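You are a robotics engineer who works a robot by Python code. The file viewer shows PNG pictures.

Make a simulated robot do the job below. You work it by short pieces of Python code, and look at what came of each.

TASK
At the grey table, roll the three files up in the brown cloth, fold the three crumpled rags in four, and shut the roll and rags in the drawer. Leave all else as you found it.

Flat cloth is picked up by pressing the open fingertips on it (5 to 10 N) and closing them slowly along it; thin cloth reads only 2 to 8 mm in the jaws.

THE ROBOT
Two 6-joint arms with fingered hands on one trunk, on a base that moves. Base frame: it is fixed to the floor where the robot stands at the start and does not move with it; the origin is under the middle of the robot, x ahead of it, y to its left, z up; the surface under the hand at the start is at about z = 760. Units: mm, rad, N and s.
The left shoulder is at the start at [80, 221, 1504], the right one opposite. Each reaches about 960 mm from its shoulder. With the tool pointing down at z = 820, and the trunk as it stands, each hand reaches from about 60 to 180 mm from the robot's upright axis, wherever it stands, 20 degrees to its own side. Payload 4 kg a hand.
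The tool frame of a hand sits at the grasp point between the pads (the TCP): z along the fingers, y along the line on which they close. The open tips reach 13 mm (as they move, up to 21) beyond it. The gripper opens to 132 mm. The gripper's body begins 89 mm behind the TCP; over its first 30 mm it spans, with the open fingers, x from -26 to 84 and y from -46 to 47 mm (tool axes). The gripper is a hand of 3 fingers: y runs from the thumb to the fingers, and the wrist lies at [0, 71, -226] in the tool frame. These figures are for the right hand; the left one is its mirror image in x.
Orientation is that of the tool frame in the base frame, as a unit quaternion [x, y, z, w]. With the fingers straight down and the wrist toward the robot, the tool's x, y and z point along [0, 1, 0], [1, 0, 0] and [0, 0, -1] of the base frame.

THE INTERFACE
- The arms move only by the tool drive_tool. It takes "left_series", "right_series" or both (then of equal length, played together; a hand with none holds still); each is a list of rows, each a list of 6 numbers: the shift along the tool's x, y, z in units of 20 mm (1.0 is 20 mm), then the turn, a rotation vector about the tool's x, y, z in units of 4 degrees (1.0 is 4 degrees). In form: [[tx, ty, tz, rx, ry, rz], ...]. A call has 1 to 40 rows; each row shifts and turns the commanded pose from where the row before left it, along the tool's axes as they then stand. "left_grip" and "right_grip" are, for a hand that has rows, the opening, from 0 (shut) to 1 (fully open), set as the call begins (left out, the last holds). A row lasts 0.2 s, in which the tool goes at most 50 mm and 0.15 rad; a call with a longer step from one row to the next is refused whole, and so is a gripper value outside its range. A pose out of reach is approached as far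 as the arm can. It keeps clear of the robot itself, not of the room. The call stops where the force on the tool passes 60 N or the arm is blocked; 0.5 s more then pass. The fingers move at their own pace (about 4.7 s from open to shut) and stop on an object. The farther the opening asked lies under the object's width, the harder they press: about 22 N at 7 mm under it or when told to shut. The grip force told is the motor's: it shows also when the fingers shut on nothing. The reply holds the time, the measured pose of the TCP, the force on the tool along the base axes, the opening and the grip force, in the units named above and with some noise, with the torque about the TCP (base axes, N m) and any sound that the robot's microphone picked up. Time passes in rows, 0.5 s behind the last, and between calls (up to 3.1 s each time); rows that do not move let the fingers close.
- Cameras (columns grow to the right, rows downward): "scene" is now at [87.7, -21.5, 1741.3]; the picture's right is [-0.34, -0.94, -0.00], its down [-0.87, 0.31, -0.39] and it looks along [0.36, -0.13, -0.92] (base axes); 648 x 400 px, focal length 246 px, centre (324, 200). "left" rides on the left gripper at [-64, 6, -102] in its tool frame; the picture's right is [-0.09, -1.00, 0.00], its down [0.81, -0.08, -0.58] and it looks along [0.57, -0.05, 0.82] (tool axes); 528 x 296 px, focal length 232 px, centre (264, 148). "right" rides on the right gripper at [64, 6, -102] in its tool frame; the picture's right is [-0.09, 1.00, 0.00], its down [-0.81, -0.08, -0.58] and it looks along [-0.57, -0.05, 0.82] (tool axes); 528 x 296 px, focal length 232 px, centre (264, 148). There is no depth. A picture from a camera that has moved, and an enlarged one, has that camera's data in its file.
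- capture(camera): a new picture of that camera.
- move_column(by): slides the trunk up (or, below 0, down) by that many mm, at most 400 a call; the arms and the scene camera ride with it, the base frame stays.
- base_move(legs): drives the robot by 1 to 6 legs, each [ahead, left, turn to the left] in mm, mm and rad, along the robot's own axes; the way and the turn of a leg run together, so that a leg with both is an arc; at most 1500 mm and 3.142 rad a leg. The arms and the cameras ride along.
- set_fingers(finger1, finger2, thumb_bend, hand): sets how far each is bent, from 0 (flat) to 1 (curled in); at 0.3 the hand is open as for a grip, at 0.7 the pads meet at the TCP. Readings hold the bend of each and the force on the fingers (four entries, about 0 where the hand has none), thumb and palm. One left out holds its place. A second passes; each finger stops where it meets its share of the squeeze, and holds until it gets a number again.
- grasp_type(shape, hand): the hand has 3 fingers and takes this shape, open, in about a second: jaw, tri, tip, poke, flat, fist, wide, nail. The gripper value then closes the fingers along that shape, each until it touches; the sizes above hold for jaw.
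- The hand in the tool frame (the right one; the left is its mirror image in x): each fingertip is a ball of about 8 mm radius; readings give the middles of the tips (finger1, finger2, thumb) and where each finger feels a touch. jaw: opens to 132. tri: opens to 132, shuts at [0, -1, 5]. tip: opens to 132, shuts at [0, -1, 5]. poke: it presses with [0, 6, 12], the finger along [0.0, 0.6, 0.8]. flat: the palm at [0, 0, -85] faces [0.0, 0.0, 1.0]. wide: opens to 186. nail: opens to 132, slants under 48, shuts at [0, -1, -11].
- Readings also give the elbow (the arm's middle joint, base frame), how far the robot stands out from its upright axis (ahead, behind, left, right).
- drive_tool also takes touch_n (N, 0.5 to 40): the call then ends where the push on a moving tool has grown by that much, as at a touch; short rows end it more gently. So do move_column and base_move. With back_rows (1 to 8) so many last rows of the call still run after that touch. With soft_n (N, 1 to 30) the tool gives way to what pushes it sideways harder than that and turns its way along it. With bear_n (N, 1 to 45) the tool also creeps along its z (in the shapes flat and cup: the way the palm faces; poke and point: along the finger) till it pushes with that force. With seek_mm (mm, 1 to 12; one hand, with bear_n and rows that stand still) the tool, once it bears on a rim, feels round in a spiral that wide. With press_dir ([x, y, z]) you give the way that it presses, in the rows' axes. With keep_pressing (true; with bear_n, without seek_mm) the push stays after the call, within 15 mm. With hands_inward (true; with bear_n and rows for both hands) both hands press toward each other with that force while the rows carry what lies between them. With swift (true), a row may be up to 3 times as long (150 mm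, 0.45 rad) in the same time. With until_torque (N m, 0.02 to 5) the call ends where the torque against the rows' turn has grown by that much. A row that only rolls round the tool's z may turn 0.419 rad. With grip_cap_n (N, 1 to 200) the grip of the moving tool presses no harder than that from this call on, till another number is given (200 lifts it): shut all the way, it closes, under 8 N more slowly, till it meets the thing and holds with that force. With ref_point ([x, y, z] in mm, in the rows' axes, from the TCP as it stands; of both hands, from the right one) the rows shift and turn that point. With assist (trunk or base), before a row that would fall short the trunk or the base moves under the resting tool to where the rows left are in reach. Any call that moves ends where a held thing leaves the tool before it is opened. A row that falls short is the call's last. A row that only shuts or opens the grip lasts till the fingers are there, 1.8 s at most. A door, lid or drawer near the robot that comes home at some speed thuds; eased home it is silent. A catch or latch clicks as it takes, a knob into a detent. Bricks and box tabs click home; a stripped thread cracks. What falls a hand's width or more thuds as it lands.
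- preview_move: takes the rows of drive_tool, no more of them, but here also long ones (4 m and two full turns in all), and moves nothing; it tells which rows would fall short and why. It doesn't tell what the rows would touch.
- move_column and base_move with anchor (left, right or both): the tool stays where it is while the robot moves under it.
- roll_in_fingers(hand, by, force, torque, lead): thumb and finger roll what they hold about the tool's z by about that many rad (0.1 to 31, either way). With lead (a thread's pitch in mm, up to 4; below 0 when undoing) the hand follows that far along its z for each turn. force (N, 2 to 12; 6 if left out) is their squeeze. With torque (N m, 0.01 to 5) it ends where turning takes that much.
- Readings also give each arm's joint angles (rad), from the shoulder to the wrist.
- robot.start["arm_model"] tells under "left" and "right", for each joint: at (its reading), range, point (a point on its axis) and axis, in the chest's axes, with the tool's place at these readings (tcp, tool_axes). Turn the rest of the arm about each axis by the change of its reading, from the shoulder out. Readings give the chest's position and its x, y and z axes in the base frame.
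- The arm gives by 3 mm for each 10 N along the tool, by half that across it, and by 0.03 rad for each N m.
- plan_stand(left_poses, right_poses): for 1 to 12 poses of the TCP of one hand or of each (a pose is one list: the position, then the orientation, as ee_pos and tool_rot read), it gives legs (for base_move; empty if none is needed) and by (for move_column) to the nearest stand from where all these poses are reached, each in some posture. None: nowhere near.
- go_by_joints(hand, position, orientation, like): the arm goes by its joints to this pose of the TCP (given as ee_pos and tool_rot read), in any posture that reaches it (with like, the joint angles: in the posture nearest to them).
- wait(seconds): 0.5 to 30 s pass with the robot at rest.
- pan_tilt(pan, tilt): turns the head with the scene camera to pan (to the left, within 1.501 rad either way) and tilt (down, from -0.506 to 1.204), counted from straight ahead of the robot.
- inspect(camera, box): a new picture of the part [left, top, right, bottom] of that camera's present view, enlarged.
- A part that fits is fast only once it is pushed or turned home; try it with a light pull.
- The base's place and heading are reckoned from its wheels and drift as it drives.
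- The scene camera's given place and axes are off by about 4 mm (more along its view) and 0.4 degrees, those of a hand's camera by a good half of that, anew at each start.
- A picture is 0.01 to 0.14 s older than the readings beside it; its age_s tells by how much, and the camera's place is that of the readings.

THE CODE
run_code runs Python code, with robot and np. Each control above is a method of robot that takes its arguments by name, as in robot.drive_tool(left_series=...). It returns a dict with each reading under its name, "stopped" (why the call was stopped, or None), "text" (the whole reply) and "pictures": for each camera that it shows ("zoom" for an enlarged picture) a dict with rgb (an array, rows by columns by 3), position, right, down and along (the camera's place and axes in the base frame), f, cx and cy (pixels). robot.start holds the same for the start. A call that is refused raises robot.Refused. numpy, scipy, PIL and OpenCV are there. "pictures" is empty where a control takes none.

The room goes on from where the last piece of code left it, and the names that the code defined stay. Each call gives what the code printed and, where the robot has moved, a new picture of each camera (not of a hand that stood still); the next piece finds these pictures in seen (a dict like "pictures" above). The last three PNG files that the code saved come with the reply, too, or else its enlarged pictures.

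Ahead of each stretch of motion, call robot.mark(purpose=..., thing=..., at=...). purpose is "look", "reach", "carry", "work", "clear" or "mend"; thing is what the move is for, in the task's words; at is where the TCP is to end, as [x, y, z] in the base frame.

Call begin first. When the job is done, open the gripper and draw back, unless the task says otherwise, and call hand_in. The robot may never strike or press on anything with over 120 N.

Request:
begin()

```text
The code runs in /workdir/runs/start0.
time: 0.0
left_ee_pos: [336.9, -49.1, 813.2]
left_tool_rot: [0.707, 0.707, 0.0, 0.0]
left_contact_force: [0.0, 0.0, 0.0]
left_ft_torque: [0.0, 0.0, 0.0]
left_opening: 131.9
left_grip_force: 0.1
left_shape: jaw
left_bend: [0.3, 0.3, 0.3]
left_finger forces: [0.0, 0.0, 0.0, 0.0, 0.0, 0.0]
left_fingertips: [[-11.6, 73.9, 4.5], [11.7, 74.1, 4.9], [-0.1, -75.3, 3.8]]
left_joint angles: [-0.689, 0.15, 0.0, 1.241, 0.452, -1.927, 0.731]
left_elbow: [152.0, 161.0, 1139.0]
right_ee_pos: [309.7, -444.5, 821.2]
right_tool_rot: [0.707, 0.707, 0.0, -0.001]
right_contact_force: [0.0, 0.0, 0.0]
right_ft_torque: [0.0, 0.0, 0.0]
right_opening: 131.9
right_grip_force: 0.1
right_shape: jaw
right_bend: [0.3, 0.3, 0.3]
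right_finger forces: [0.0, 0.0, 0.0, 0.1, 0.0, 0.1]
right_fingertips: [[12.6, 73.6, 4.6], [-11.9, 74.2, 5.1], [-0.2, -74.4, 3.9]]
right_joint angles: [0.641, 0.002, 0.0, 1.443, -0.435, -1.998, -0.709]
right_elbow: [111.0, -244.0, 1129.1]
trunk travel left (down, up): [-756.0, 84.0]
robot x, y, heading: [0.1, 0.6, -0.0]
stands out: [480.0, 290.0, 320.0, 500.0]
chest position: [2.4, -1.5, 1503.7]
chest axes: [[1.0, 0.0, -0.0016], [0.0, 1.0, 0.001], [0.0016, -0.001, 1.0]]
head pan, tilt: [-0.342, 1.173]
at 0 s; pictures: scene, right, left
```

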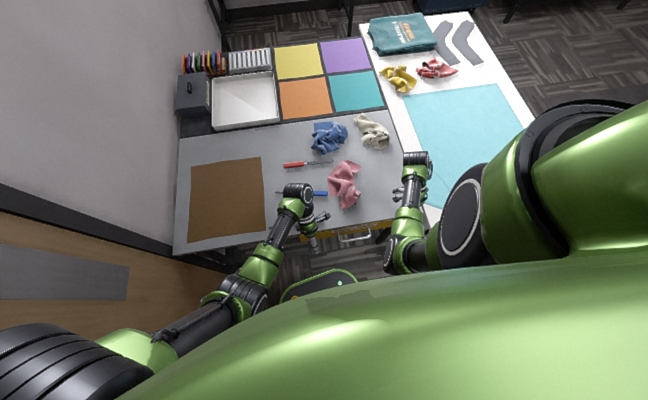

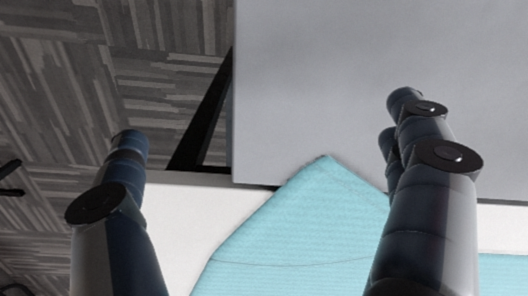

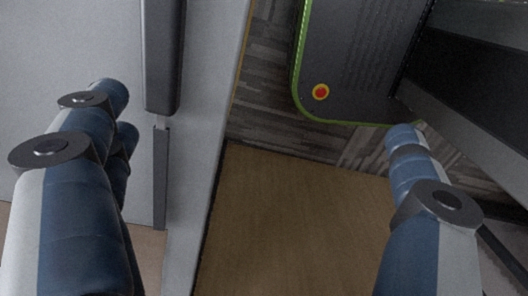

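```python
print(robot.start.keys())
for k,v in robot.start.items():
    if k not in('pictures','text'): print(k,v)
for c,p in robot.start['pictures'].items():
    print(c,{k:v for k,v in p.items() if k!='rgb'})
r=robot.inspect(camera='scene',box=[160,90,420,270])
r=robot.inspect(camera='scene',box=[265,105,400,190])
r=robot.inspect(camera='scene',box=[265,170,400,260])
```

```text
dict_keys(['stopped', 'text', 'time', 'left_ee_pos', 'left_tool_rot', 'left_contact_force', 'left_ft_torque', 'left_opening', 'left_grip_force', 'left_shape', 'left_bend', 'left_finger forces', 'left_fingertips', 'left_joint angles', 'left_elbow', 'right_ee_pos', 'right_tool_rot', 'right_contact_force', 'right_ft_torque', 'right_opening', 'right_grip_force', 'right_shape', 'right_bend', 'right_finger forces', 'right_fingertips', 'right_joint angles', 'right_elbow', 'trunk travel left (down, up)', 'robot x, y, heading', 'stands out', 'chest position', 'chest axes', 'head pan, tilt', 'pictures', 'arm_model'])
stopped None
time 0.0
left_ee_pos [336.9, -49.1, 813.2]
left_tool_rot [0.707, 0.707, 0.0, 0.0]
left_contact_force [0.0, 0.0, 0.0]
left_ft_torque [0.0, 0.0, 0.0]
left_opening 131.9
left_grip_force 0.1
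left_shape jaw
left_bend [0.3, 0.3, 0.3]
left_finger forces [0.0, 0.0, 0.0, 0.0, 0.0, 0.0]
left_fingertips [[-11.6, 73.9, 4.5], [11.7, 74.1, 4.9], [-0.1, -75.3, 3.8]]
left_joint angles [-0.689, 0.15, 0.0, 1.241, 0.452, -1.927, 0.731]
left_elbow [152.0, 161.0, 1139.0]
right_ee_pos [309.7, -444.5, 821.2]
right_tool_rot [0.707, 0.707, 0.0, -0.001]
right_contact_force [0.0, 0.0, 0.0]
right_ft_torque [0.0, 0.0, 0.0]
right_opening 131.9
right_grip_force 0.1
right_shape jaw
right_bend [0.3, 0.3, 0.3]
right_finger forces [0.0, 0.0, 0.0, 0.1, 0.0, 0.1]
right_fingertips [[12.6, 73.6, 4.6], [-11.9, 74.2, 5.1], [-0.2, -74.4, 3.9]]
right_joint angles [0.641, 0.002, 0.0, 1.443, -0.435, -1.998, -0.709]
right_elbow [111.0, -244.0, 1129.1]
trunk travel left (down, up) [-756.0, 84.0]
robot x, y, heading [0.1, 0.6, -0.0]
stands out [480.0, 290.0, 320.0, 500.0]
chest position [2.4, -1.5, 1503.7]
chest axes [[1.0, 0.0, -0.0016], [0.0, 1.0, 0.001], [0.0016, -0.001, 1.0]]
head pan, tilt [-0.342, 1.173]
arm_model {'left': {'at': [-0.68975, 0.14923, 0.0, 1.24006, 0.45134, -1.92719, 0.73129], 'range': [[-1.8675, 1.8675], [-1.15192, 2.16421], [0.0, 0.0], [0.03491, 2.56563], [-2.86234, 2.86234], [-2.00713, 2.00713], [-3.00197, 3.00197]], 'point': [[77.4, 222.5, 103.6], [77.6, 222.4, 0.0], [90.7, 211.6, -111.2], [150.1, 162.6, -365.0], [228.0, 98.4, -421.9], [404.5, -47.2, -463.4], [359.6, -47.3, -517.1]], 'axis': [[-0.0016, 0.001, 1.0], [-0.6364, -0.7714, -0.0002], [0.0, 0.0, 0.0], [-0.6364, -0.7714, -0.0002], [-0.759, 0.6261, 0.1786], [-0.5126, -0.7438, 0.429], [0.641, 0.0009, 0.7675]], 'slides': [False, False, False, False, False, False, False], 'tcp': [334.3, -47.5, -689.2], 'tool_axes': [[0.0, 1.0, -0.0012], [1.0, 0.0, 0.0023], [0.0023, -0.0012, -1.0]]}, 'right': {'at': [0.64054, 0.00122, 0.0,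 1.44269, -0.43529, -1.99753, -0.7093], 'range': [[-1.8675, 1.8675], [-1.15192, 2.16421], [0.0, 0.0], [0.03491, 2.56563], [-2.86234, 2.86234], [-2.00713, 2.00713], [-3.00197, 3.00197]], 'point': [[77.4, -219.2, 104.1], [77.6, -219.3, 0.5], [77.9, -219.5, -112.0], [109.0, -242.6, -374.4], [192.3, -304.7, -425.7], [377.3, -442.6, -454.7], [332.4, -442.6, -508.4]], 'axis': [[0.0016, -0.001, -1.0], [-0.5976, -0.8018, -0.0001], [0.0, 0.0, 0.0], [-0.5976, -0.8018, -0.0001], [0.7956, -0.5929, -0.1247], [-0.4998, -0.7585, 0.4182], [-0.6411, -0.0007, -0.7674]], 'slides': [False, False, False, False, False, False, False], 'tcp': [307.1, -442.8, -680.4], 'tool_axes': [[-0.0001, 1.0, -0.0009], [1.0, 0.0001, 0.0022], [0.0022, -0.0009, -1.0]]}}
scene {'position': array([  87.7,  -21.5, 1741.3]), 'right': array([-3.360e-01, -9.419e-01, -4.000e-04]), 'down': array([-0.8689,  0.3101, -0.3859]), 'along': array([ 0.3636, -0.1293, -0.9225]), 'f': 245.5, 'cx': 324.0, 'cy': 200.0, 'age_s': 0.034}
right {'position': array([ 315.2, -381.2,  923.7]), 'right': array([ 9.957e-01, -9.260e-02, -5.000e-04]), 'down': array([-0.0756, -0.8151,  0.5743]), 'along': array([-0.0536, -0.5719, -0.8186]), 'f': 231.7, 'cx': 264.0, 'cy': 148.0, 'age_s': 0.04}
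left {'position': array([ 342.4, -112.7,  916. ]), 'right': array([-9.957e-01, -9.260e-02,  3.000e-04]), 'down': array([-0.0755,  0.8142,  0.5757]), 'along': array([-0.0535,  0.5731, -0.8177]), 'f': 231.7, 'cx': 264.0, 'cy': 148.0, 'age_s': 0.053}
at 0 s; pictures: 002_zoom.png, 003_zoom.png, 004_zoom.png
```

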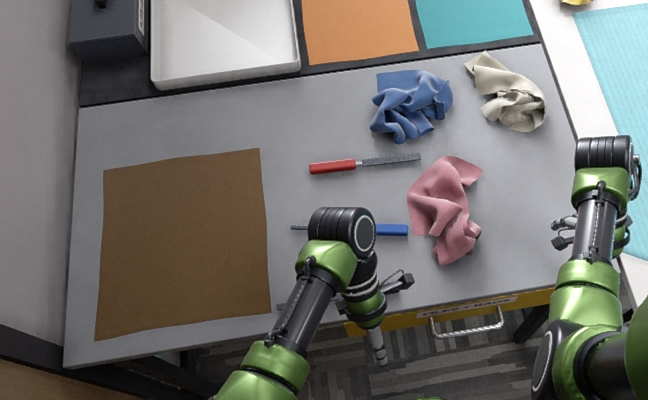

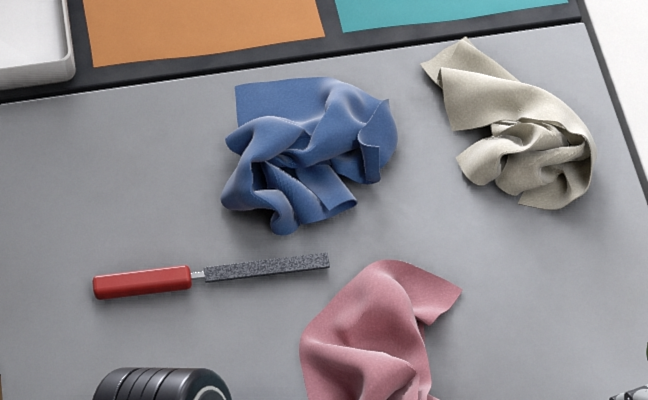

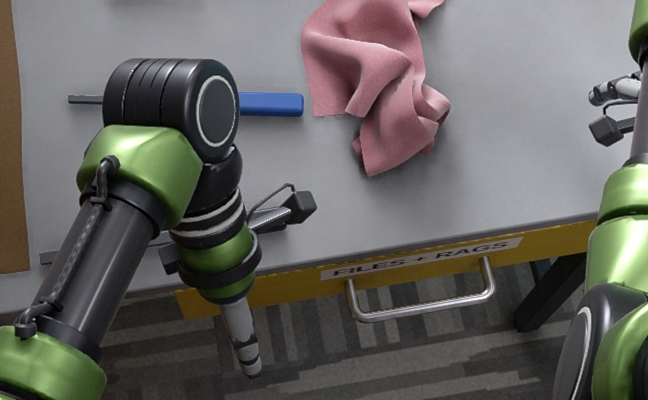

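```python
import cv2
from PIL import Image, ImageDraw
from scipy.spatial.transform import Rotation as Rot
def bp(p,u,v,z=760):
    d=p['along']+p['right']*(u-p['cx'])/p['f']+p['down']*(v-p['cy'])/p['f']
    t=(z-p['position'][2])/d[2]
    return p['position']+t*d
def proj(p,X):
    X=np.asarray(X,float); d=X-p['position']
    a=d@p['along']
    return np.stack([p['cx']+p['f']*(d@p['right'])/a,p['cy']+p['f']*(d@p['down'])/a],-1)
def ortho(ps,x0,x1,y0,y1,z=760,s=1.0,grid=50,name=None):
    # top view: up = +x, left = +y
    H=int((x1-x0)*s);W=int((y1-y0)*s)
    xs=x1-(np.arange(H)+.5)/s; ys=y1-(np.arange(W)+.5)/s
    X=np.stack([np.repeat(xs[:,None],W,1),np.repeat(ys[None],H,0),np.full((H,W),z)],-1)
    out=np.zeros((H,W,3),np.uint8)
    if isinstance(ps,dict): ps=[ps]
    for p in ps:
        uv=(proj(p,X)-0.5).astype(np.float32)
        h,w=p['rgb'].shape[:2]
        m=(uv[...,0]>=0)&(uv[...,0]<=w-1)&(uv[...,1]>=0)&(uv[...,1]<=h-1)&(((X-p['position'])@p['along'])>0)
        im=cv2.remap(np.ascontiguousarray(p['rgb']),uv[...,0],uv[...,1],cv2.INTER_CUBIC)
        out[m]=im[m]
    raw=out.copy()
    if name:
        I=Image.fromarray(out);D=ImageDraw.Draw(I,'RGBA')
        if grid:
            for x in range(int(np.ceil(x0/grid))*grid,int(x1)+1,grid):
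                D.line([(0,(x1-x)*s),(W,(x1-x)*s)],fill=(255,255,0,70));D.text((2,(x1-x)*s-11),str(x),fill=(255,0,0,255))
            for y in range(int(np.ceil(y0/grid))*grid,int(y1)+1,grid):
                D.line([((y1-y)*s,0),((y1-y)*s,H)],fill=(255,255,0,70));D.text(((y1-y)*s+2,2),str(y),fill=(255,0,0,255))
        I.save(name)
    return raw
def zoom(box,cam='scene'):
    return robot.inspect(camera=cam,box=[int(b) for b in box])['pictures']['zoom']
def tiles(x0,x1,y0,y1,z=760,tw=162,th=100,cam='scene'):
    p=robot.capture(camera=cam)['pictures'][cam]
    c=proj(p,[[x0,y0,z],[x0,y1,z],[x1,y0,z],[x1,y1,z]])
    h,w=p['rgb'].shape[:2]
    l,t=np.maximum(c.min(0)-2,0);r_,b=np.minimum(c.max(0)+2,[w,h])
    ps=[p]
    nx=int(np.ceil((r_-l)/(tw-4)));ny=int(np.ceil((b-t)/(th-4)))
    for i in range(nx):
        for j in range(ny):
            L=min(int(l+i*(tw-4)),w-tw);T=min(int(t+j*(th-4)),h-th)
            ps.append(zoom([L,T,L+tw,T+th],cam))
    return ps
ps=tiles(250,950,-550,600)
print(len(ps),{k:v for k,v in ps[1].items() if k!='rgb'})
ortho(ps,200,950,-600,600,s=1.2,name='top.png');
```

```text
7 {'position': array([  87.7,  -21.5, 1741.3]), 'right': array([-3.360e-01, -9.419e-01, -4.000e-04]), 'down': array([-0.8689,  0.3101, -0.3859]), 'along': array([ 0.3636, -0.1293, -0.9225]), 'f': 981.9, 'cx': 764.0, 'cy': 416.0, 'age_s': 0.034}
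at 0 s; pictures: top.png
```

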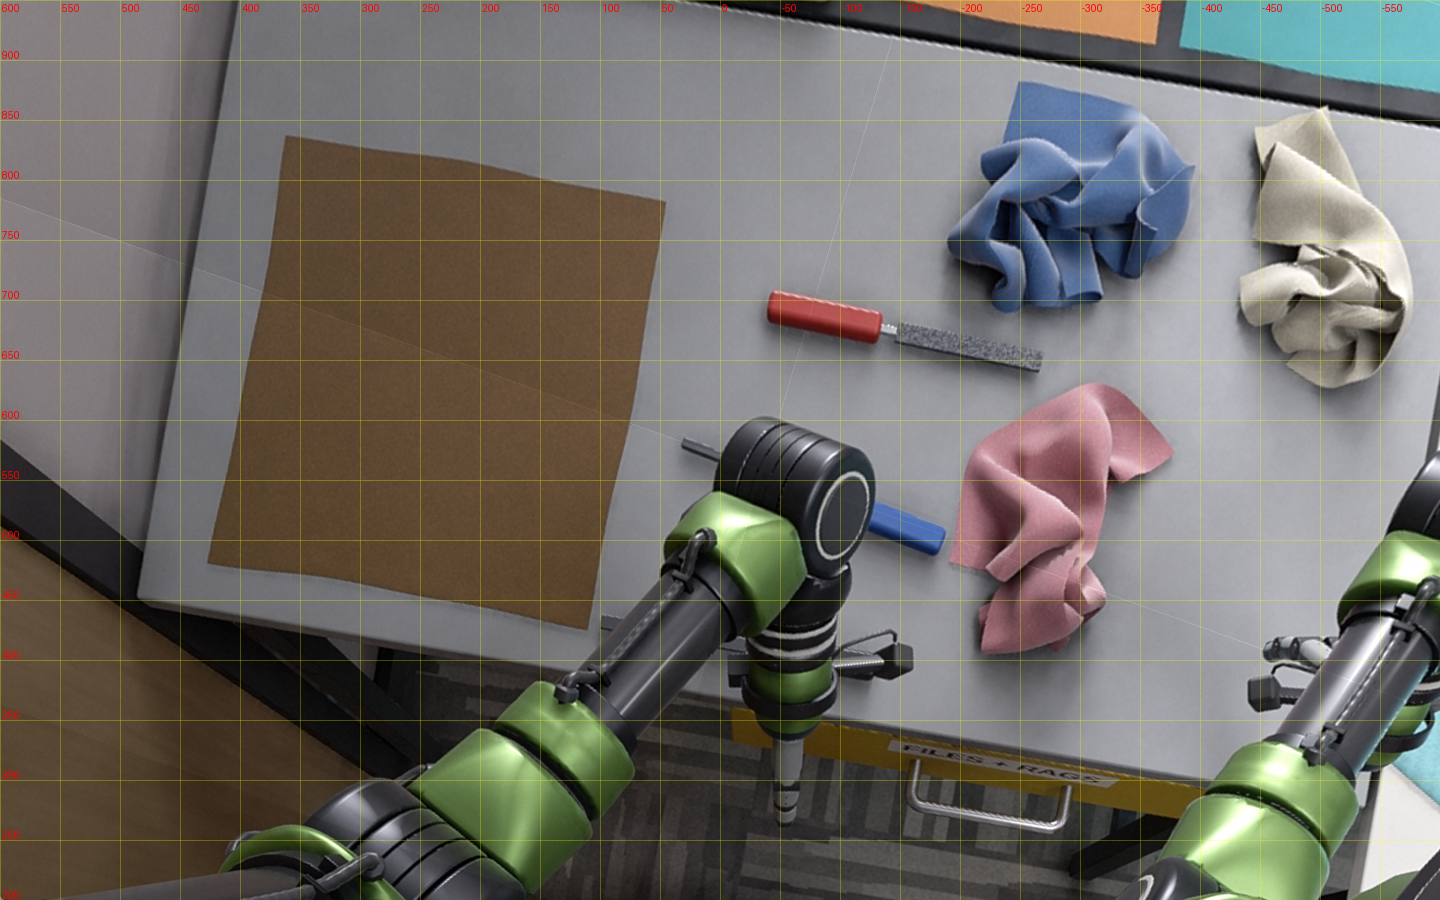

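```python
AM=robot.start['arm_model']
IDX=[0,1,3,4,5,6]
def rodr(a,t):
    K=np.array([[0,-a[2],a[1]],[a[2],0,-a[0]],[-a[1],a[0],0]])
    return np.eye(3)+np.sin(t)*K+(1-np.cos(t))*K@K
MD={}
for h in('left','right'):
    m=AM[h]
    ax=np.array(m['axis'])[IDX];ax/=np.linalg.norm(ax,axis=1)[:,None]
    MD[h]=dict(at=np.array(m['at'])[IDX],rng=np.array(m['range'])[IDX],pt=np.array(m['point'])[IDX],ax=ax,tcp=np.array(m['tcp']),R=Rot.from_matrix(np.array(m['tool_axes']).T).as_matrix())
def fk(h,q,full=False):
    m=MD[h];R=np.eye(3);t=np.zeros(3);P=[];A=[]
    for i in range(6):
        P.append(R@m['pt'][i]+t);A.append(R@m['ax'][i])
        Ri=rodr(m['ax'][i],q[i]-m['at'][i])
        t=t+R@(m['pt'][i]-Ri@m['pt'][i]);R=R@Ri
    p=R@m['tcp']+t;Rt=R@m['R']
    if full: return p,Rt,np.array(P),np.array(A)
    return p,Rt
def ik(h,p,R,q0,it=60):
    m=MD[h];q=np.array(q0,float)
    for k in range(it):
        pc,Rc,P,A=fk(h,q,True)
        e=np.r_[(p-pc)/300,cv2.Rodrigues(R@Rc.T)[0].ravel()]
        if np.linalg.norm(e)<1e-3: return q,True
        J=np.r_[np.cross(A,pc-P).T/300,A.T]
        dq=J.T@np.linalg.solve(J@J.T+1e-3*np.eye(6),e)
        n=np.abs(dq).max()
        if n>0.4:dq*=0.4/n
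        q=np.clip(q+dq,m['rng'][:,0],m['rng'][:,1])
    return q,False
R0=np.array([[0,1,0],[1,0,0],[0,0,-1.]]).T
def Rd(yaw=0,pitch=0,roll=0):
    # yaw about base z (deg, left +); pitch: finger tips lean toward tool +y; roll: tips lean toward tool +x
    return Rot.from_euler('z',yaw,degrees=True).as_matrix()@R0@Rot.from_euler('x',-pitch,degrees=True).as_matrix()@Rot.from_euler('y',roll,degrees=True).as_matrix()
for cz in (1504,1400,1300,1200):
  for yaw in (0,-90,90):
    print('chest',cz,'yaw',yaw)
    for x in range(850,249,-100):
        s=''
        for y in range(500,-401,-100):
            q,ok=ik('left',np.array([x,y,765-cz]),Rd(yaw),MD['left']['at'])
            s+=' #' if ok else ' .'
        print(x,s)
```

```text
chest 1504 yaw 0
850  . . . . . . . . . .
750  . . . . . . . . . .
650  . . . . . . . . . .
550  . . . . . . . . . .
450  . # # # # # . . . .
350  # # # # # # # . . .
250  # # # # # # # # . .
chest 1504 yaw -90
850  . . . . . . . . . .
750  . . . . . . . . . .
650  . . . . . . . . . .
550  . # # # . . . . . .
450  # # # # # # . . . .
350  # # # # # # # . . .
250  # # # # # # # . . .
chest 1504 yaw 90
850  . . . . . . . . . .
750  . . . . . . . . . .
650  . . . . . . . . . .
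550  . . # # # # . . . .
450  . # # # # # # . . .
350  # # # # # # # # . .
250  # # # # # # # # # .
chest 1400 yaw 0
850  . . . . . . . . . .
750  . . . . . . . . . .
650  . . . . . . . . . .
550  . # . . . # . . . .
450  . . . . . . # . . .
350  . . . . . . . # . .
250  . . . . . . # # # .
chest 1400 yaw -90
850  . . . . . . . . . .
750  . . . . . . . . . .
650  . # # # . . . . . .
550  # # # # # # . . . .
450  # # # # # # # . . .
350  # # # # # . . # . .
250  # # # # . . . . . .
chest 1400 yaw 90
850  . . . . . . . . . .
750  . . . . . . . . . .
650  . . # # # # . . . .
550  # # # # # # # # . .
450  # # # # # # # # # .
350  . . # # # # # # # .
250  . . # # # # # # # #
chest 1300 yaw 0
850  . . . . . . . . . .
750  . . . . . . . . . .
650  . . . . . . . . . .
550  . . . . . . . . . .
450  . . . . . . . . . .
350  . . . . . . . . # .
250  . . . . . . . . # .
chest 1300 yaw -90
850  . . . . . . . . . .
750  . . . . . . . . . .
650  # # # # # # . . . .
550  # # # # # . # . . .
450  # # # # . . . . . .
350  # # # # . . . . . .
250  # # # . . . . . . .
chest 1300 yaw 90
850  . . . . . . . . . .
750  . . . . . . . . . .
650  . # # # # # # . . .
550  # # # # # # # # . .
450  . . . # # # # # # .
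350  . . . # # # # # # #
250  . . . # # # # # # #
chest 1200 yaw 0
850  . . . . . . . . . .
750  . . . . . . . . . .
650  . . . . . . . . . .
550  . . . . . . . # . .
450  . . . . . . . . # .
350  . . . . . . . . . .
250  . . . . . . . . . #
chest 1200 yaw -90
850  . . . . . . . . . .
750  . # # # . . . . . .
650  # # # # # # . . . .
550  # # # . . . . . . .
450  # # # . . . . . . .
350  # # . . . . . . . .
250  # # . . . . . . . .
chest 1200 yaw 90
850  . . . . . . . . . .
750  . . # # # # . . . .
650  # # # # # # # # . .
550  . . . . # # # # # .
450  . . . . # # # # # #
350  . . . . # # # # # #
250  . . . . . # # # # #
at 0 s; pictures: none, as the robot has not moved
```

```python
zoom([240,200,420,311]);zoom([0,100,324,300]);zoom([0,0,528,296],'left');
```

```text
at 0 s; pictures: 012_zoom.png, 013_zoom.png, 014_zoom.png
```

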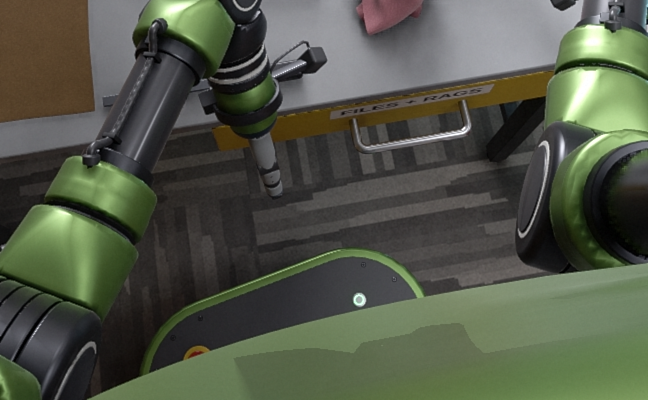

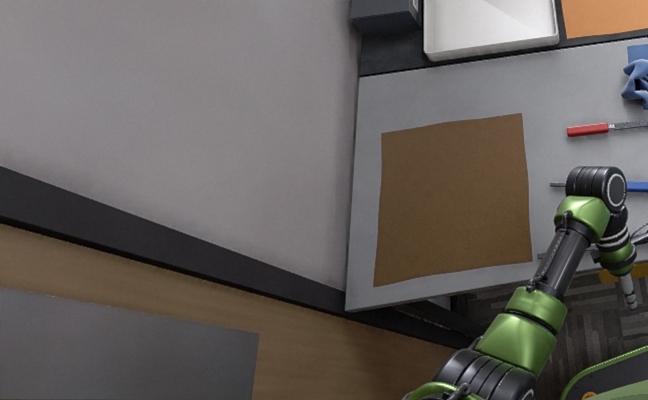

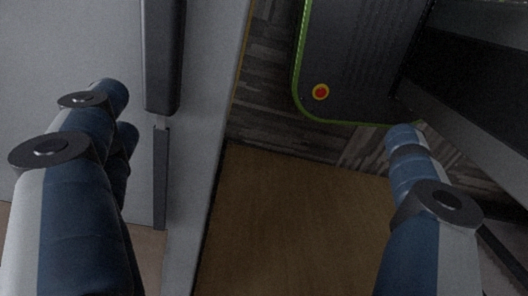

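```python
import time
rng=np.random.default_rng(0)
def seeds(h):
    s=1 if h=='left' else -1
    out=[]
    for q5,q6,q7 in [(0,-1,0),(0,-1,2.5),(0,-1,-2.5),(1.5,-1,1.5),(-1.5,-1,-1.5),(1.5,-1,-1.5),(-1.5,-1,1.5),(0,1,0)]:
        out.append(np.array([-0.2*s,0.5,1.0,q5*s,q6,q7*s]))
    return out
def ikall(h,p,R):
    res=[]
    for q0 in seeds(h):
        q,ok=ik(h,p,R,q0,40)
        if ok and not any(np.abs(q-r).max()<0.05 for r in res): res.append(q)
    return res
t=time.time()
for cz in (1504,1400,1300):
  rows={}
  for yaw in (-135,-90,-45,45,90,135,180):
    for x in range(850,249,-100):
        s=''
        for y in range(500,-401,-100):
            ok=any(ik('left',np.array([x,y,765-cz]),Rd(yaw),q0,25)[1] for q0 in seeds('left')[:3])
            s+='#' if ok else '.'
        rows.setdefault(x,[]).append(s)
  print('chest',cz,'yaw -135 -90 -45 45 90 135 180')
  for x in rows: print(x,'  '.join(rows[x]))
print(time.time()-t)
```

```text
chest 1504 yaw -135 -90 -45 45 90 135 180
850 ..........  ..........  ..........  ..........  ..........  ..........  ..........
750 ..........  ..........  ..........  ..........  ..........  ..........  ..........
650 ..........  ..........  ..........  ..........  ..........  ..........  ..........
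550 ######....  .###......  ..........  ..........  ..####....  .######...  ###.##....
450 #######...  ######....  ######....  .######...  .######...  ########..  ###.###...
350 .######...  #######...  #######...  ########..  ########..  ########..  ########..
250 #.######..  #######...  #######...  ########..  #########.  #########.  ########..
chest 1400 yaw -135 -90 -45 45 90 135 180
850 ..........  ..........  ..........  ..........  ..........  ..........  ..........
750 ..........  ..........  ..........  ..........  ..........  ..........  ..........
650 ######....  .###......  ..........  ..........  ..####....  .######...  ###.##....
550 #######...  ######....  ######....  .######...  ########..  #######...  ###.####..
450 ########..  #######...  ###.......  ....####..  #########.  ######..#.  ###.####..
350 .#######..  #####..#..  ##.....#..  ....#####.  ..#######.  ######.##.  #########.
250 #.#######.  ####......  ###.......  ....#####.  ..########  ##########  #########.
chest 1300 yaw -135 -90 -45 45 90 135 180
850 ..........  ..........  ..........  ..........  ..........  ..........  ..........
750 .####.....  ..........  ..........  ..........  ..........  ..####....  .##.##....
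650 #######...  ######....  .##.#.....  ...###....  .######...  ########..  ###.###...
550 ########..  #####.#...  #.........  .....###..  ########..  #######...  ###.####..
450 ########..  ####......  #.........  ......###.  ...######.  ######..#.  ###.#####.
350 .########.  ####......  #.........  .....####.  ...#######  #####..###  ###.#####.
250 #.###...#.  ###.......  ##........  .....#####  ...#######  .#########  ##########
20.6617910861969
at 0 s; pictures: none, as the robot has not moved
```

```python
import os
print(os.cpu_count())
TH=np.radians(-9.8)
def setframe(th,org=(0,0)):
    global TH,RT,OT
    TH=th;RT=Rot.from_euler('z',th).as_matrix();OT=np.array([org[0],org[1],0.])
setframe(TH)
def T2B(p): return np.asarray(p,float)@RT.T+OT
def B2T(p): return (np.asarray(p,float)-OT)@RT
def camT(p):
    q=dict(p);q['position']=B2T(p['position'])
    for k in('right','down','along'): q[k]=np.asarray(p[k])@RT
    return q
psT=[camT(p) for p in ps]
ortho(psT,280,980,-560,620,s=1.25,name='top.png');
pl=camT(robot.start['pictures']['left'])
for uv in [(143,105),(180,108),(153,125),(168,125),(153,230),(164,230)]: print(uv,bp(pl,*uv,z=765).round())
```

```text
2
(143, 105) [421.  36. 765.]
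(180, 108) [396.  32. 765.]
(153, 125) [414.  51. 765.]
(168, 125) [403.  48. 765.]
(153, 230) [415. 183. 765.]
(164, 230) [404. 180. 765.]
at 0 s; pictures: top.png
```

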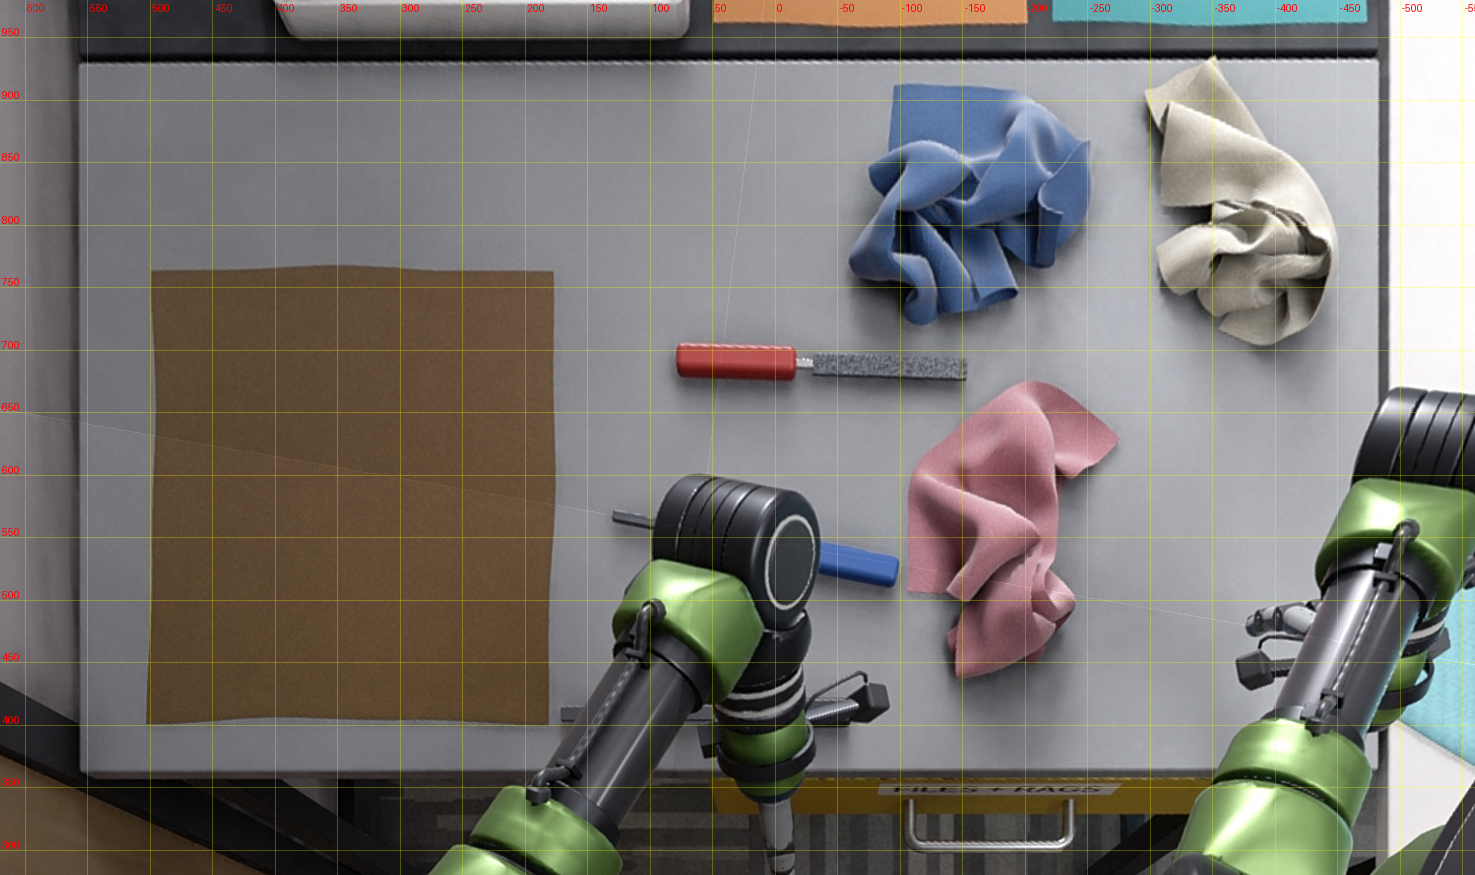

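```python
def reach(h,P,R,stand,q0=None):
    # stand=(u,v,chest z); P,R in the table frame, robot square to the table
    q0=MD[h]['at'] if q0 is None else q0
    q,ok=ik(h,np.array(P,float)-np.array([stand[0]+2,stand[1],stand[2]]),R,q0,40)
    return q,ok
poses=[('left',[750,440,770],Rd(0,15)),('right',[750,245,770],Rd(0,15,10)),
       ('left',[618,435,772],Rd(0,0)),('right',[618,245,772],Rd(0,0,5)),
       ('left',[600,435,830],Rd(0,50)),('right',[600,245,830],Rd(0,50,5)),
       ('left',[580,435,810],Rd(0,95)),('right',[580,245,810],Rd(0,95,5)),
       ('right',[690,0,772],Rd(0,0)),('right',[538,-25,772],Rd(-11,0)),('right',[409,10,772],Rd(0,0)),
       ('right',[618,382,772],Rd(0,0,15)),('right',[618,298,772],Rd(0,0,10)),('left',[690,20,772],Rd(0,0,-20))]
for cz in(1560,1504,1460,1420,1380):
    for U in(100,150,200,250,300):
        print(cz,U,' '.join('#' if reach(h,P,R,(U,190,cz))[1] else '.' for h,P,R in poses))
```

```text
1560 100 . . . . # # # . . # # . . .
1560 150 . . . . # # # . . # # . . .
1560 200 . . # . # # # . . # # . . .
1560 250 # . # # # # # . # # # . . .
1560 300 # # # # # # # . # # # . # .
1504 100 . . # . # # # # . # # . . .
1504 150 . . # . # # # # . # # . . .
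1504 200 # . # # # # # # # # # . # .
1504 250 # # # # # # # # # # # # # .
1504 300 # # # # # # # # # # # # # #
1460 100 . . # . # # # # . . . . . .
1460 150 # . . # # # # # # . . . # .
1460 200 # # . # # # # # . . . # # .
1460 250 # # . # # # # # . . # # # #
1460 300 # # . # # # # # . . # # # #
1420 100 # . . # # # # # # . . . . .
1420 150 # # . # # # # # . . . . # .
1420 200 # # . # # # # # . . . # # .
1420 250 # # . . # # # # . . . # # #
1420 300 # # . # # # # # . . # # # #
1380 100 # . . # # # # # . . . . # .
1380 150 # # . . # # # # . . . # # .
1380 200 . # . . # # # # . . . # . #
1380 250 . # . . # # # # . . . # . #
1380 300 . # . . # # # # . . . # # #
at 0 s; pictures: none, as the robot has not moved
```

```python
from scipy.spatial.transform import Slerp
S={'r':robot.start}
def upd(r):
    S['r']=r;return r
def pose(h):
    r=S['r'];return B2T(r[h+'_ee_pos']),RT.T@Rot.from_quat(r[h+'_tool_rot']).as_matrix()
def joints(h): return np.array(S['r'][h+'_joint angles'])[IDX]
def ypr(R):
    # inverse of Rd
    M=R@R0.T   # = Rz(yaw) * R0 Rx(-p) Ry(r) R0^T
    a=Rot.from_matrix(M).as_euler('ZYX',degrees=True)
    return np.array([a[0],-a[1],a[2]])
def show(r=None):
    r=r or S['r']
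    print('t',r['time'],'stopped:',r['stopped'],'| base',B2T([*r['robot x, y, heading'][:2],0])[:2].round(),round(np.degrees(r['robot x, y, heading'][2]-TH),1),'chest z',r['chest position'][2])
    for h in('left','right'):
        p,R=pose(h)
        print(' ',h,p.round(1),'ypr',ypr(R).round(1),'open',r[h+'_opening'],'gripF',r[h+'_grip_force'],'F',(np.array(r[h+'_contact_force'])@RT).round(1),'ff',r[h+'_finger forces'],'q',joints(h).round(2))
    ex=[l for l in r['text'].split('\n') if l.strip() and not l.split(':')[0].startswith(('left_','right_','time','trunk travel','robot x','stands out','chest','head pan'))]
    if ex: print('  ',' | '.join(ex))
def chestT():
    r=S['r'];return B2T(r['chest position']),RT.T@np.array(r['chest axes']).T
def dense(start,wps,rnd=25.):
    # dense pose path through waypoints, corners rounded; param in "row-limit" units
    P=[start[0]]+[np.array(w[0],float) for w in wps];Rs=[start[1]]
    for w in wps: Rs.append(Rs[-1] if w[1] is None else w[1])
    L=[max(np.linalg.norm(P[i+1]-P[i]),np.linalg.norm(Rot.from_matrix(Rs[i].T@Rs[i+1]).as_rotvec())*333,1e-3) for i in range(len(wps))]
    s=np.r_[0,np.cumsum(L)];P=np.array(P)
    sl=Slerp(s,Rot.from_matrix(np.array(Rs)))
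    def f(t):
        t=float(np.clip(t,0,s[-1]));w=min(rnd,t,s[-1]-t)
        tt=np.clip(t+w*np.linspace(-1,1,9),0,s[-1])
        p=np.array([np.interp(tt,s,P[:,k]).mean() for k in range(3)])
        return p,sl(tt).mean().as_matrix()
    return f,s[-1]
def profile(n,ease=True):
    if not ease or n<4: return np.arange(1,n+1)/n
    v=np.minimum(1,np.minimum(np.arange(1,n+1),np.arange(n,0,-1))/2.5);return np.cumsum(v)/v.sum()
def torows(start,poses):
    p,R=start;rows=[]
    for p2,R2 in poses:
        rows.append([*(R.T@(p2-p)/20),*(Rot.from_matrix(R.T@R2).as_rotvec(degrees=True)/4)]);p,R=p2,R2
    return [[float(x) for x in r] for r in rows]
def plan(left=None,right=None,step=40,n=None,rnd=25.,ease=True):
    W={h:w for h,w in(('left',left),('right',right)) if w is not None}
    D={h:dense(pose(h),w,rnd) for h,w in W.items()}
    Lm=max(d[1] for d in D.values())
    if n is None:
        n=max(1,int(np.ceil(Lm/step)))
        while np.diff(np.r_[0,profile(n,ease)]).max()*Lm>step+1e-6: n+=1
    return {h:[f(t*L) for t in profile(n,ease)] for h,(f,L) in D.items()}
def check(PL,verbose=True):
    c,Rc=chestT();good=True
    for h,ps_ in PL.items():
        q=joints(h);bad=[];Q=[q];vmax=-1e9
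        for i,(p,R) in enumerate(ps_):
            q,ok=ik(h,Rc.T@(p-c),Rc.T@R,q);Q.append(q)
            if not ok: bad.append(i)
            vmax=max(vmax,(fk(h,q,True)[2]@Rc.T+c)[:,1].max())
        Q=np.array(Q)
        if verbose or bad: print(h,len(ps_),'rows; bad',bad,'max dq',np.abs(np.diff(Q,axis=0)).max().round(2),'q end',q.round(2),'max link v',round(vmax))
        good&=not bad
    return good
def run(PL,lg=None,rg=None,hold=0,force=False,quiet=False,**kw):
    if not check(PL,False) and not force: raise RuntimeError('model says out of reach')
    a={}
    for h,ps_ in PL.items(): a[h+'_series']=torows(pose(h),ps_)+[[0.]*6]*hold
    if lg is not None:a['left_grip']=float(lg/132)
    if rg is not None:a['right_grip']=float(rg/132)
    N=len(next(v for k,v in a.items() if k.endswith('series')))
    for i in range(0,N,40):
        b={k:(v[i:i+40] if k.endswith('series') else v) for k,v in a.items()}
        r=upd(robot.drive_tool(**b,**kw))
        if r['stopped']: break
    if not quiet or r['stopped']: show()
    return r
def go(left=None,right=None,step=40,n=None,rnd=25.,ease=True,**kw):
    return run(plan(left,right,step,n,rnd,ease),**kw)
def grip(lg=None,rg=None,n=1,**kw):
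    a={}
    if lg is not None:a.update(left_series=[[0.]*6]*n,left_grip=float(lg/132))
    if rg is not None:a.update(right_series=[[0.]*6]*n,right_grip=float(rg/132))
    r=upd(robot.drive_tool(**a,**kw));show();return r
def mark(purpose,thing,at): robot.mark(purpose=purpose,thing=thing,at=[float(x) for x in T2B(at)])
def cap(c): return camT(robot.capture(camera=c)['pictures'][c])
def zoomT(box,cam='scene'): return camT(zoom(box,cam))
def top(u0,u1,v0,v1,z=760,s=None,name='top.png',tw=162,grid=50):
    p=cap('scene');th=int(round(tw*400/648))
    c=proj(p,[[u0,v0,z],[u0,v1,z],[u1,v0,z],[u1,v1,z]])
    h,w=p['rgb'].shape[:2]
    l,t=np.maximum(c.min(0)-2,0);r_,b=np.minimum(c.max(0)+2,[w,h])
    ps=[p]
    for i in range(int(np.ceil((r_-l)/(tw-4)))):
        for j in range(int(np.ceil((b-t)/(th-4)))):
            L=min(int(l+i*(tw-4)),w-tw);T=min(int(t+j*(th-4)),h-th)
            ps.append(zoomT([L,T,L+tw,T+th]))
    s=s or min(1300/(v1-v0),1000/(u1-u0))
    S['top']=ps
    return ortho(ps,u0,u1,v0,v1,z,s,grid,name)
print(ypr(Rd(20,30,10)));show()
pl=cap('left')
ortho(pl,340,480,-60,200,z=775,s=4,grid=20,name='a.png');
top(640,740,-170,100,z=770,tw=108,grid=20);
```

```text
[20. 30. 10.]
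t 0.0 stopped: None | base [-0.  1.] 9.8 chest z 1503.7
  left [340.3   9.  813.2] ypr [ 9.8 -0.   0. ] open 131.9 gripF 0.1 F [0. 0. 0.] ff [0.0, 0.0, 0.0, 0.0, 0.0, 0.0] q [-0.69  0.15  1.24  0.45 -1.93  0.73]
  right [ 380.8 -385.3  821.2] ypr [ 9.8 -0.1  0.1] open 131.9 gripF 0.1 F [0. 0. 0.] ff [0.0, 0.0, 0.0, 0.1, 0.0, 0.1] q [ 0.64  0.    1.44 -0.44 -2.   -0.71]
at 0 s; pictures: a.png, top.png
```

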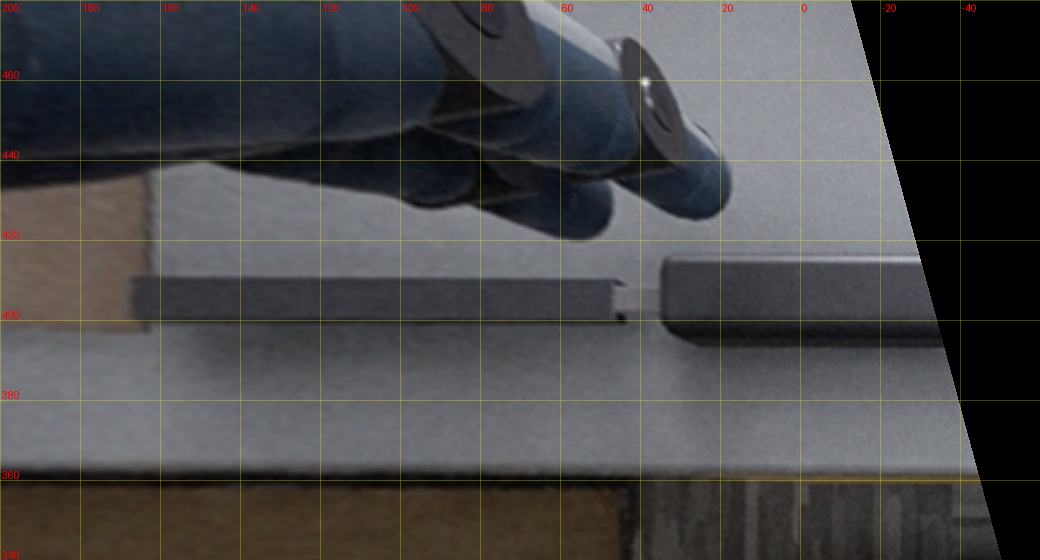

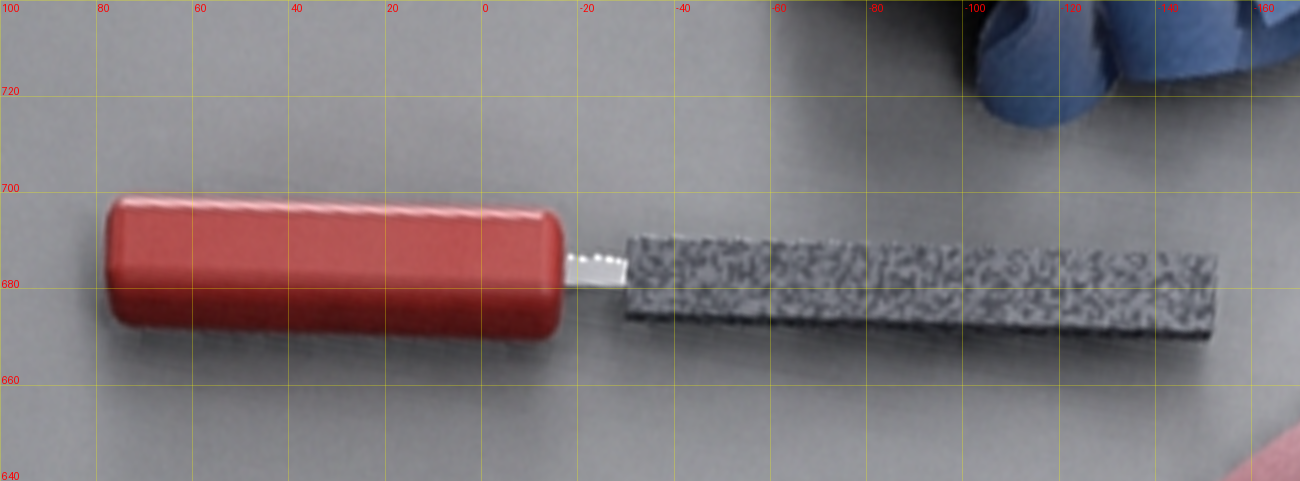

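```python
mark('reach','the black-handled file',[406,8,781])
PL=plan(left=[([406,8,803],Rd(0,3))],right=[(B2T([310,-420,880]),None),(B2T([300,-290,900]),Rd(9.8,8))],n=13)
check(PL)
print(robot.preview_move(left_series=torows(pose('left'),PL['left']),right_series=torows(pose('right'),PL['right']))['text'][:600])
run(PL,lg=48,rg=48)
```

```text
left 13 rows; bad [] max dq 0.03 q end [-0.66  0.34  0.95  0.3  -1.87  0.49] max link v 231
right 13 rows; bad [0, 1, 2, 3, 4, 5, 6, 7, 8, 9, 10, 11, 12] max dq 0.07 q end [ 0.26 -0.3   2.   -0.17 -2.01 -0.33] max link v -194
right hand would fall short: row 2, 3, 4, 5, 6, 8 (row 2: joint 5 at its end (1 is at the shoulder); short by 15.0 mm and 0.0 rad; no clear posture reaches the last pose from here; it does with the base 141.0 mm ahead and 141.0 to the left; it does with the tool turned by [-0.192, -0.192, -0.017] rad about the base axes; with assist the robot looks for a place from which the rows are in reach)
left fingertips at the last pose, as now bent (base frame): [[472.0, -85.0, 802.0], [476.0, -61.0, 802.0], [327.0, -48.0, 796.0]]
right fingertips at the last pose, as now bent (base frame): [[373.0, -27
right 13 rows; bad [0, 1, 2, 3, 4, 5, 6, 7, 8, 9, 10, 11, 12] max dq 0.07 q end [ 0.26 -0.3   2.   -0.17 -2.01 -0.33] max link v -194
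Traceback (most recent call last):
  File "code9", line 6, in <module>
    run(PL,lg=48,rg=48)
    ~~~^^^^^^^^^^^^^^^^
  File "code8", line 66, in run
    if not check(PL,False) and not force: raise RuntimeError('model says out of reach')
                                          ^^^^^^^^^^^^^^^^^^^^^^^^^^^^^^^^^^^^^^^^^^^^^
RuntimeError: model says out of reach
at 0 s; pictures: scene
```

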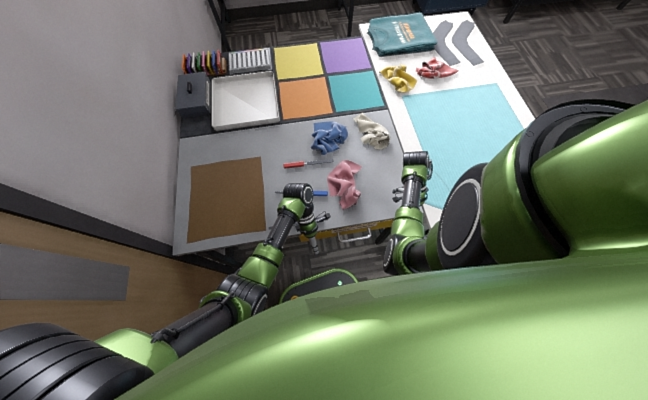

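```python
PL=plan(left=[([406,8,803],Rd(0,3))],right=[(B2T([315,-410,860]),Rd(9.8,18)),(B2T([310,-290,880]),Rd(9.8,24))],n=13)
if check(PL): run(PL,lg=48,rg=48)
```

```text
left 13 rows; bad [] max dq 0.03 q end [-0.66  0.34  0.95  0.3  -1.87  0.49] max link v 231
right 13 rows; bad [] max dq 0.07 q end [ 0.33 -0.45  2.03 -0.09 -1.84 -0.34] max link v -172
t 3.8 stopped: None | base [-0.  1.] 9.8 chest z 1503.7
  left [402.3   9.1 803.9] ypr [ 0.3  2.8 -0.1] open 47.7 gripF 0.1 F [-0.3 -0.1 -0.8] ff [0.0, 0.0, 0.0, 0.0, 0.0, 0.0] q [-0.66  0.32  0.99  0.3  -1.88  0.5 ]
  right [ 359.  -257.5  876.1] ypr [ 9.5 22.5  0.1] open 47.2 gripF 0.0 F [-0.2 -0.2  1. ] ff [0.0, 0.0, 0.0, 0.0, 0.0, 0.0] q [ 0.42 -0.41  2.   -0.13 -1.86 -0.44]
   right hand out of reach, approached as far as the arm can: row 12 (row 12: the arm would meet the robot's body; short by 16.0 mm and 0.017 rad) | left joints allow a turn about the tool's z of: [3.491, -2.443] | right joints allow a turn about the tool's z of: [1.222, 0.0]
at 4 s; pictures: scene, right, left
```

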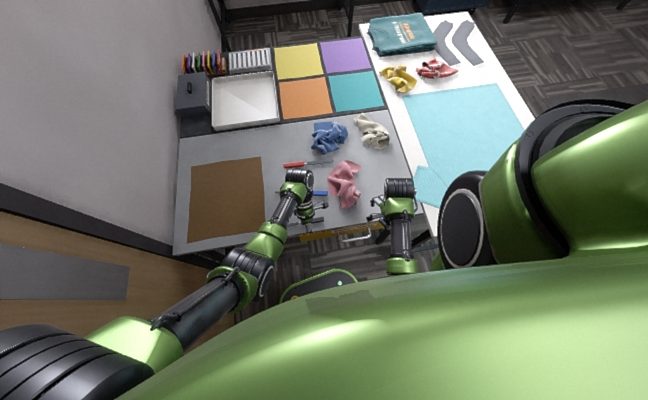

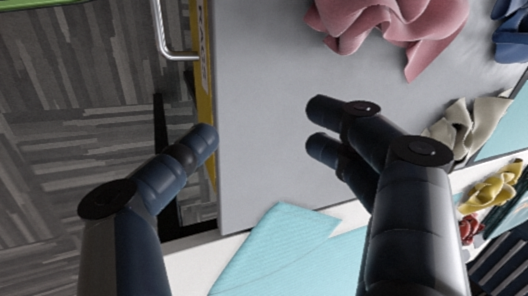

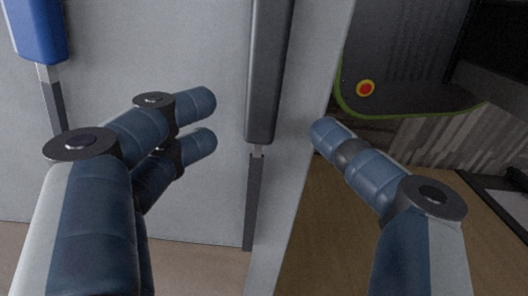

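```python
def prev(PL):
    t=robot.preview_move(**{h+'_series':torows(pose(h),p)[:40] for h,p in PL.items()})['text']
    return [l for l in t.split('\n') if 'short' in l or 'refus' in l]
_run=run
def run(PL,**kw):
    if not kw.get('force'):
        b=prev(PL)
        if b: raise RuntimeError(str(b))
    kw['force']=True
    return _run(PL,**kw)
def tips(h):
    p,R=pose(h);return p+np.array(S['r'][h+'_fingertips'])@R.T
print(tips('left').round(1), S['r']['left_fingertips'])
go(left=[([405,8,790],Rd(0,0)),([405,8,774],None)],n=6,ease=False,rnd=5,touch_n=3)
print(tips('left').round(1))
```

```text
[[434.3  -2.2 799.9]
 [433.9  21.6 800.5]
 [370.    8.4 797.8]] [[-11.5, 31.7, 5.6], [12.3, 31.4, 4.9], [-0.5, -32.6, 4.5]]
t 5.7 stopped: None | base [-0.  1.] 9.8 chest z 1503.7
  left [405.5   7.2 774.7] ypr [-0.2  0.1 -0.1] open 47.9 gripF 0.0 F [ 0.4 -0.6  1.2] ff [0.0, 0.1, 0.1, 0.0, 1.1, 0.1] q [-0.65  0.44  0.7   0.3  -1.76  0.43]
  right [ 359.  -258.   876.3] ypr [ 9.5 22.5  0.1] open 47.2 gripF 0.0 F [ 0.3 -0.7  0.7] ff [0.0, 0.0, 0.0, 0.0, 0.0, 0.1] q [ 0.43 -0.41  2.   -0.13 -1.86 -0.44]
   left joints allow a turn about the tool's z of: [3.491, -2.443]
[[437.2  -4.4 769.2]
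 [436.9  19.4 769.8]
 [372.9   6.8 770.2]]
at 6 s; pictures: scene, left
```

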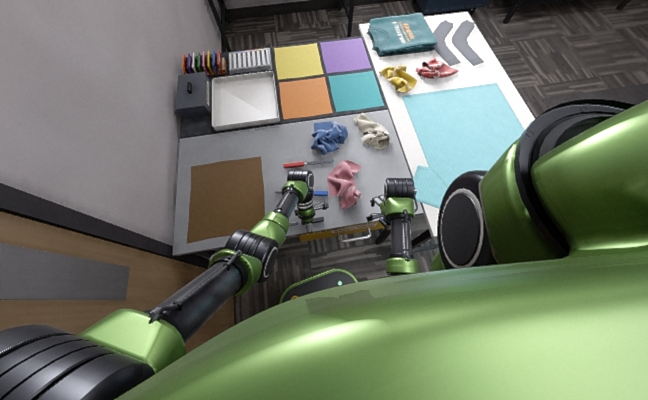

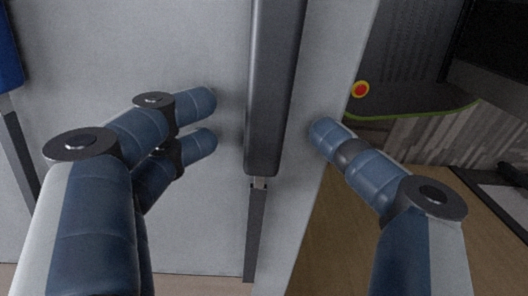

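```python
grip(lg=0)
print(tips('left').round(1))
mark('carry','the black-handled file',[405,8,825])
go(left=[([405,8,825],Rd(0,5))],n=4)
```

```text
t 7.5 stopped: None | base [-0.  1.] 9.8 chest z 1503.6
  left [405.6   7.8 774.1] ypr [-0.1  0.1 -0.1] open 18.5 gripF 22.4 F [-0.1 -0.4  0.3] ff [10.8, 10.8, 0.1, 0.1, 22.1, 0.0] q [-0.65  0.44  0.7   0.3  -1.76  0.43]
  right [ 359.5 -258.   876.2] ypr [ 9.5 22.5  0.1] open 47.2 gripF 0.0 F [-0.7 -0.4  0.4] ff [0.0, 0.0, 0.1, 0.0, 0.0, 0.0] q [ 0.42 -0.41  2.   -0.13 -1.86 -0.44]
   left joints allow a turn about the tool's z of: [3.491, -2.443]
[[422.8  -3.8 768.7]
 [423.   20.3 769.5]
 [390.6   7.7 771.4]]
t 8.8 stopped: None | base [-0.  1.] 9.8 chest z 1503.7
  left [404.6   7.4 825.3] ypr [-0.1  4.8  0.3] open 18.3 gripF 22.0 F [ 0.4 -0.6 -1.2] ff [10.7, 10.8, 0.0, 0.0, 21.5, 0.0] q [-0.67  0.28  1.12  0.29 -1.94  0.52]
  right [ 359.3 -257.9  876.2] ypr [ 9.5 22.5  0.1] open 47.2 gripF 0.0 F [-0.5  0.   0.5] ff [0.0, 0.0, 0.0, 0.1, 0.1, 0.0] q [ 0.42 -0.41  2.   -0.13 -1.86 -0.44]
   left joints allow a turn about the tool's z of: [3.665, -2.443]
at 9 s; pictures: scene, left
```

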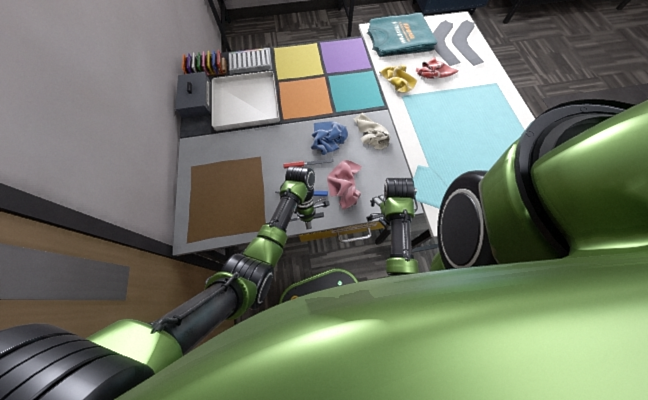

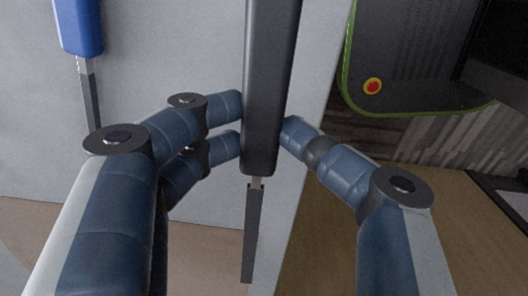

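```python
def base_to(u,v,hd=0,**kw):
    x,y,h=S['r']['robot x, y, heading']
    ax=np.array(S['r']['chest axes'][0]);h=np.arctan2(ax[1],ax[0])
    t=T2B([u,v,0]);dh=TH+np.radians(hd)-h
    a=h+dh/2;d=np.array([t[0]-x,t[1]-y]);k=1 if abs(dh)<1e-4 else (dh/2)/np.sin(dh/2)
    leg=[float(k*(d[0]*np.cos(a)+d[1]*np.sin(a))),float(k*(-d[0]*np.sin(a)+d[1]*np.cos(a))),float(dh)]
    r=upd(robot.base_move(legs=[leg],**kw));show();return r
mark('carry','the black-handled file',[630,125,825])
base_to(230,185);print(S['r']['stands out'])
```

```text
t 11.7 stopped: None | base [227. 188.] 1.0 chest z 1503.7
  left [628.8 133.5 825.3] ypr [-9.   4.9  0.3] open 18.1 gripF 21.9 F [ 0.4 -0.6 -1.3] ff [10.7, 10.7, 0.0, 0.0, 21.4, 0.0] q [-0.67  0.28  1.12  0.29 -1.94  0.52]
  right [ 543.4 -122.1  876.4] ypr [ 0.8 22.5  0.1] open 47.2 gripF 0.2 F [ 0.2 -0.4  0.5] ff [0.0, 0.1, 0.0, 0.0, 0.0, 0.1] q [ 0.43 -0.41  2.   -0.13 -1.86 -0.44]
[520.0, 290.0, 320.0, 370.0]
at 12 s; pictures: scene, right, left
```

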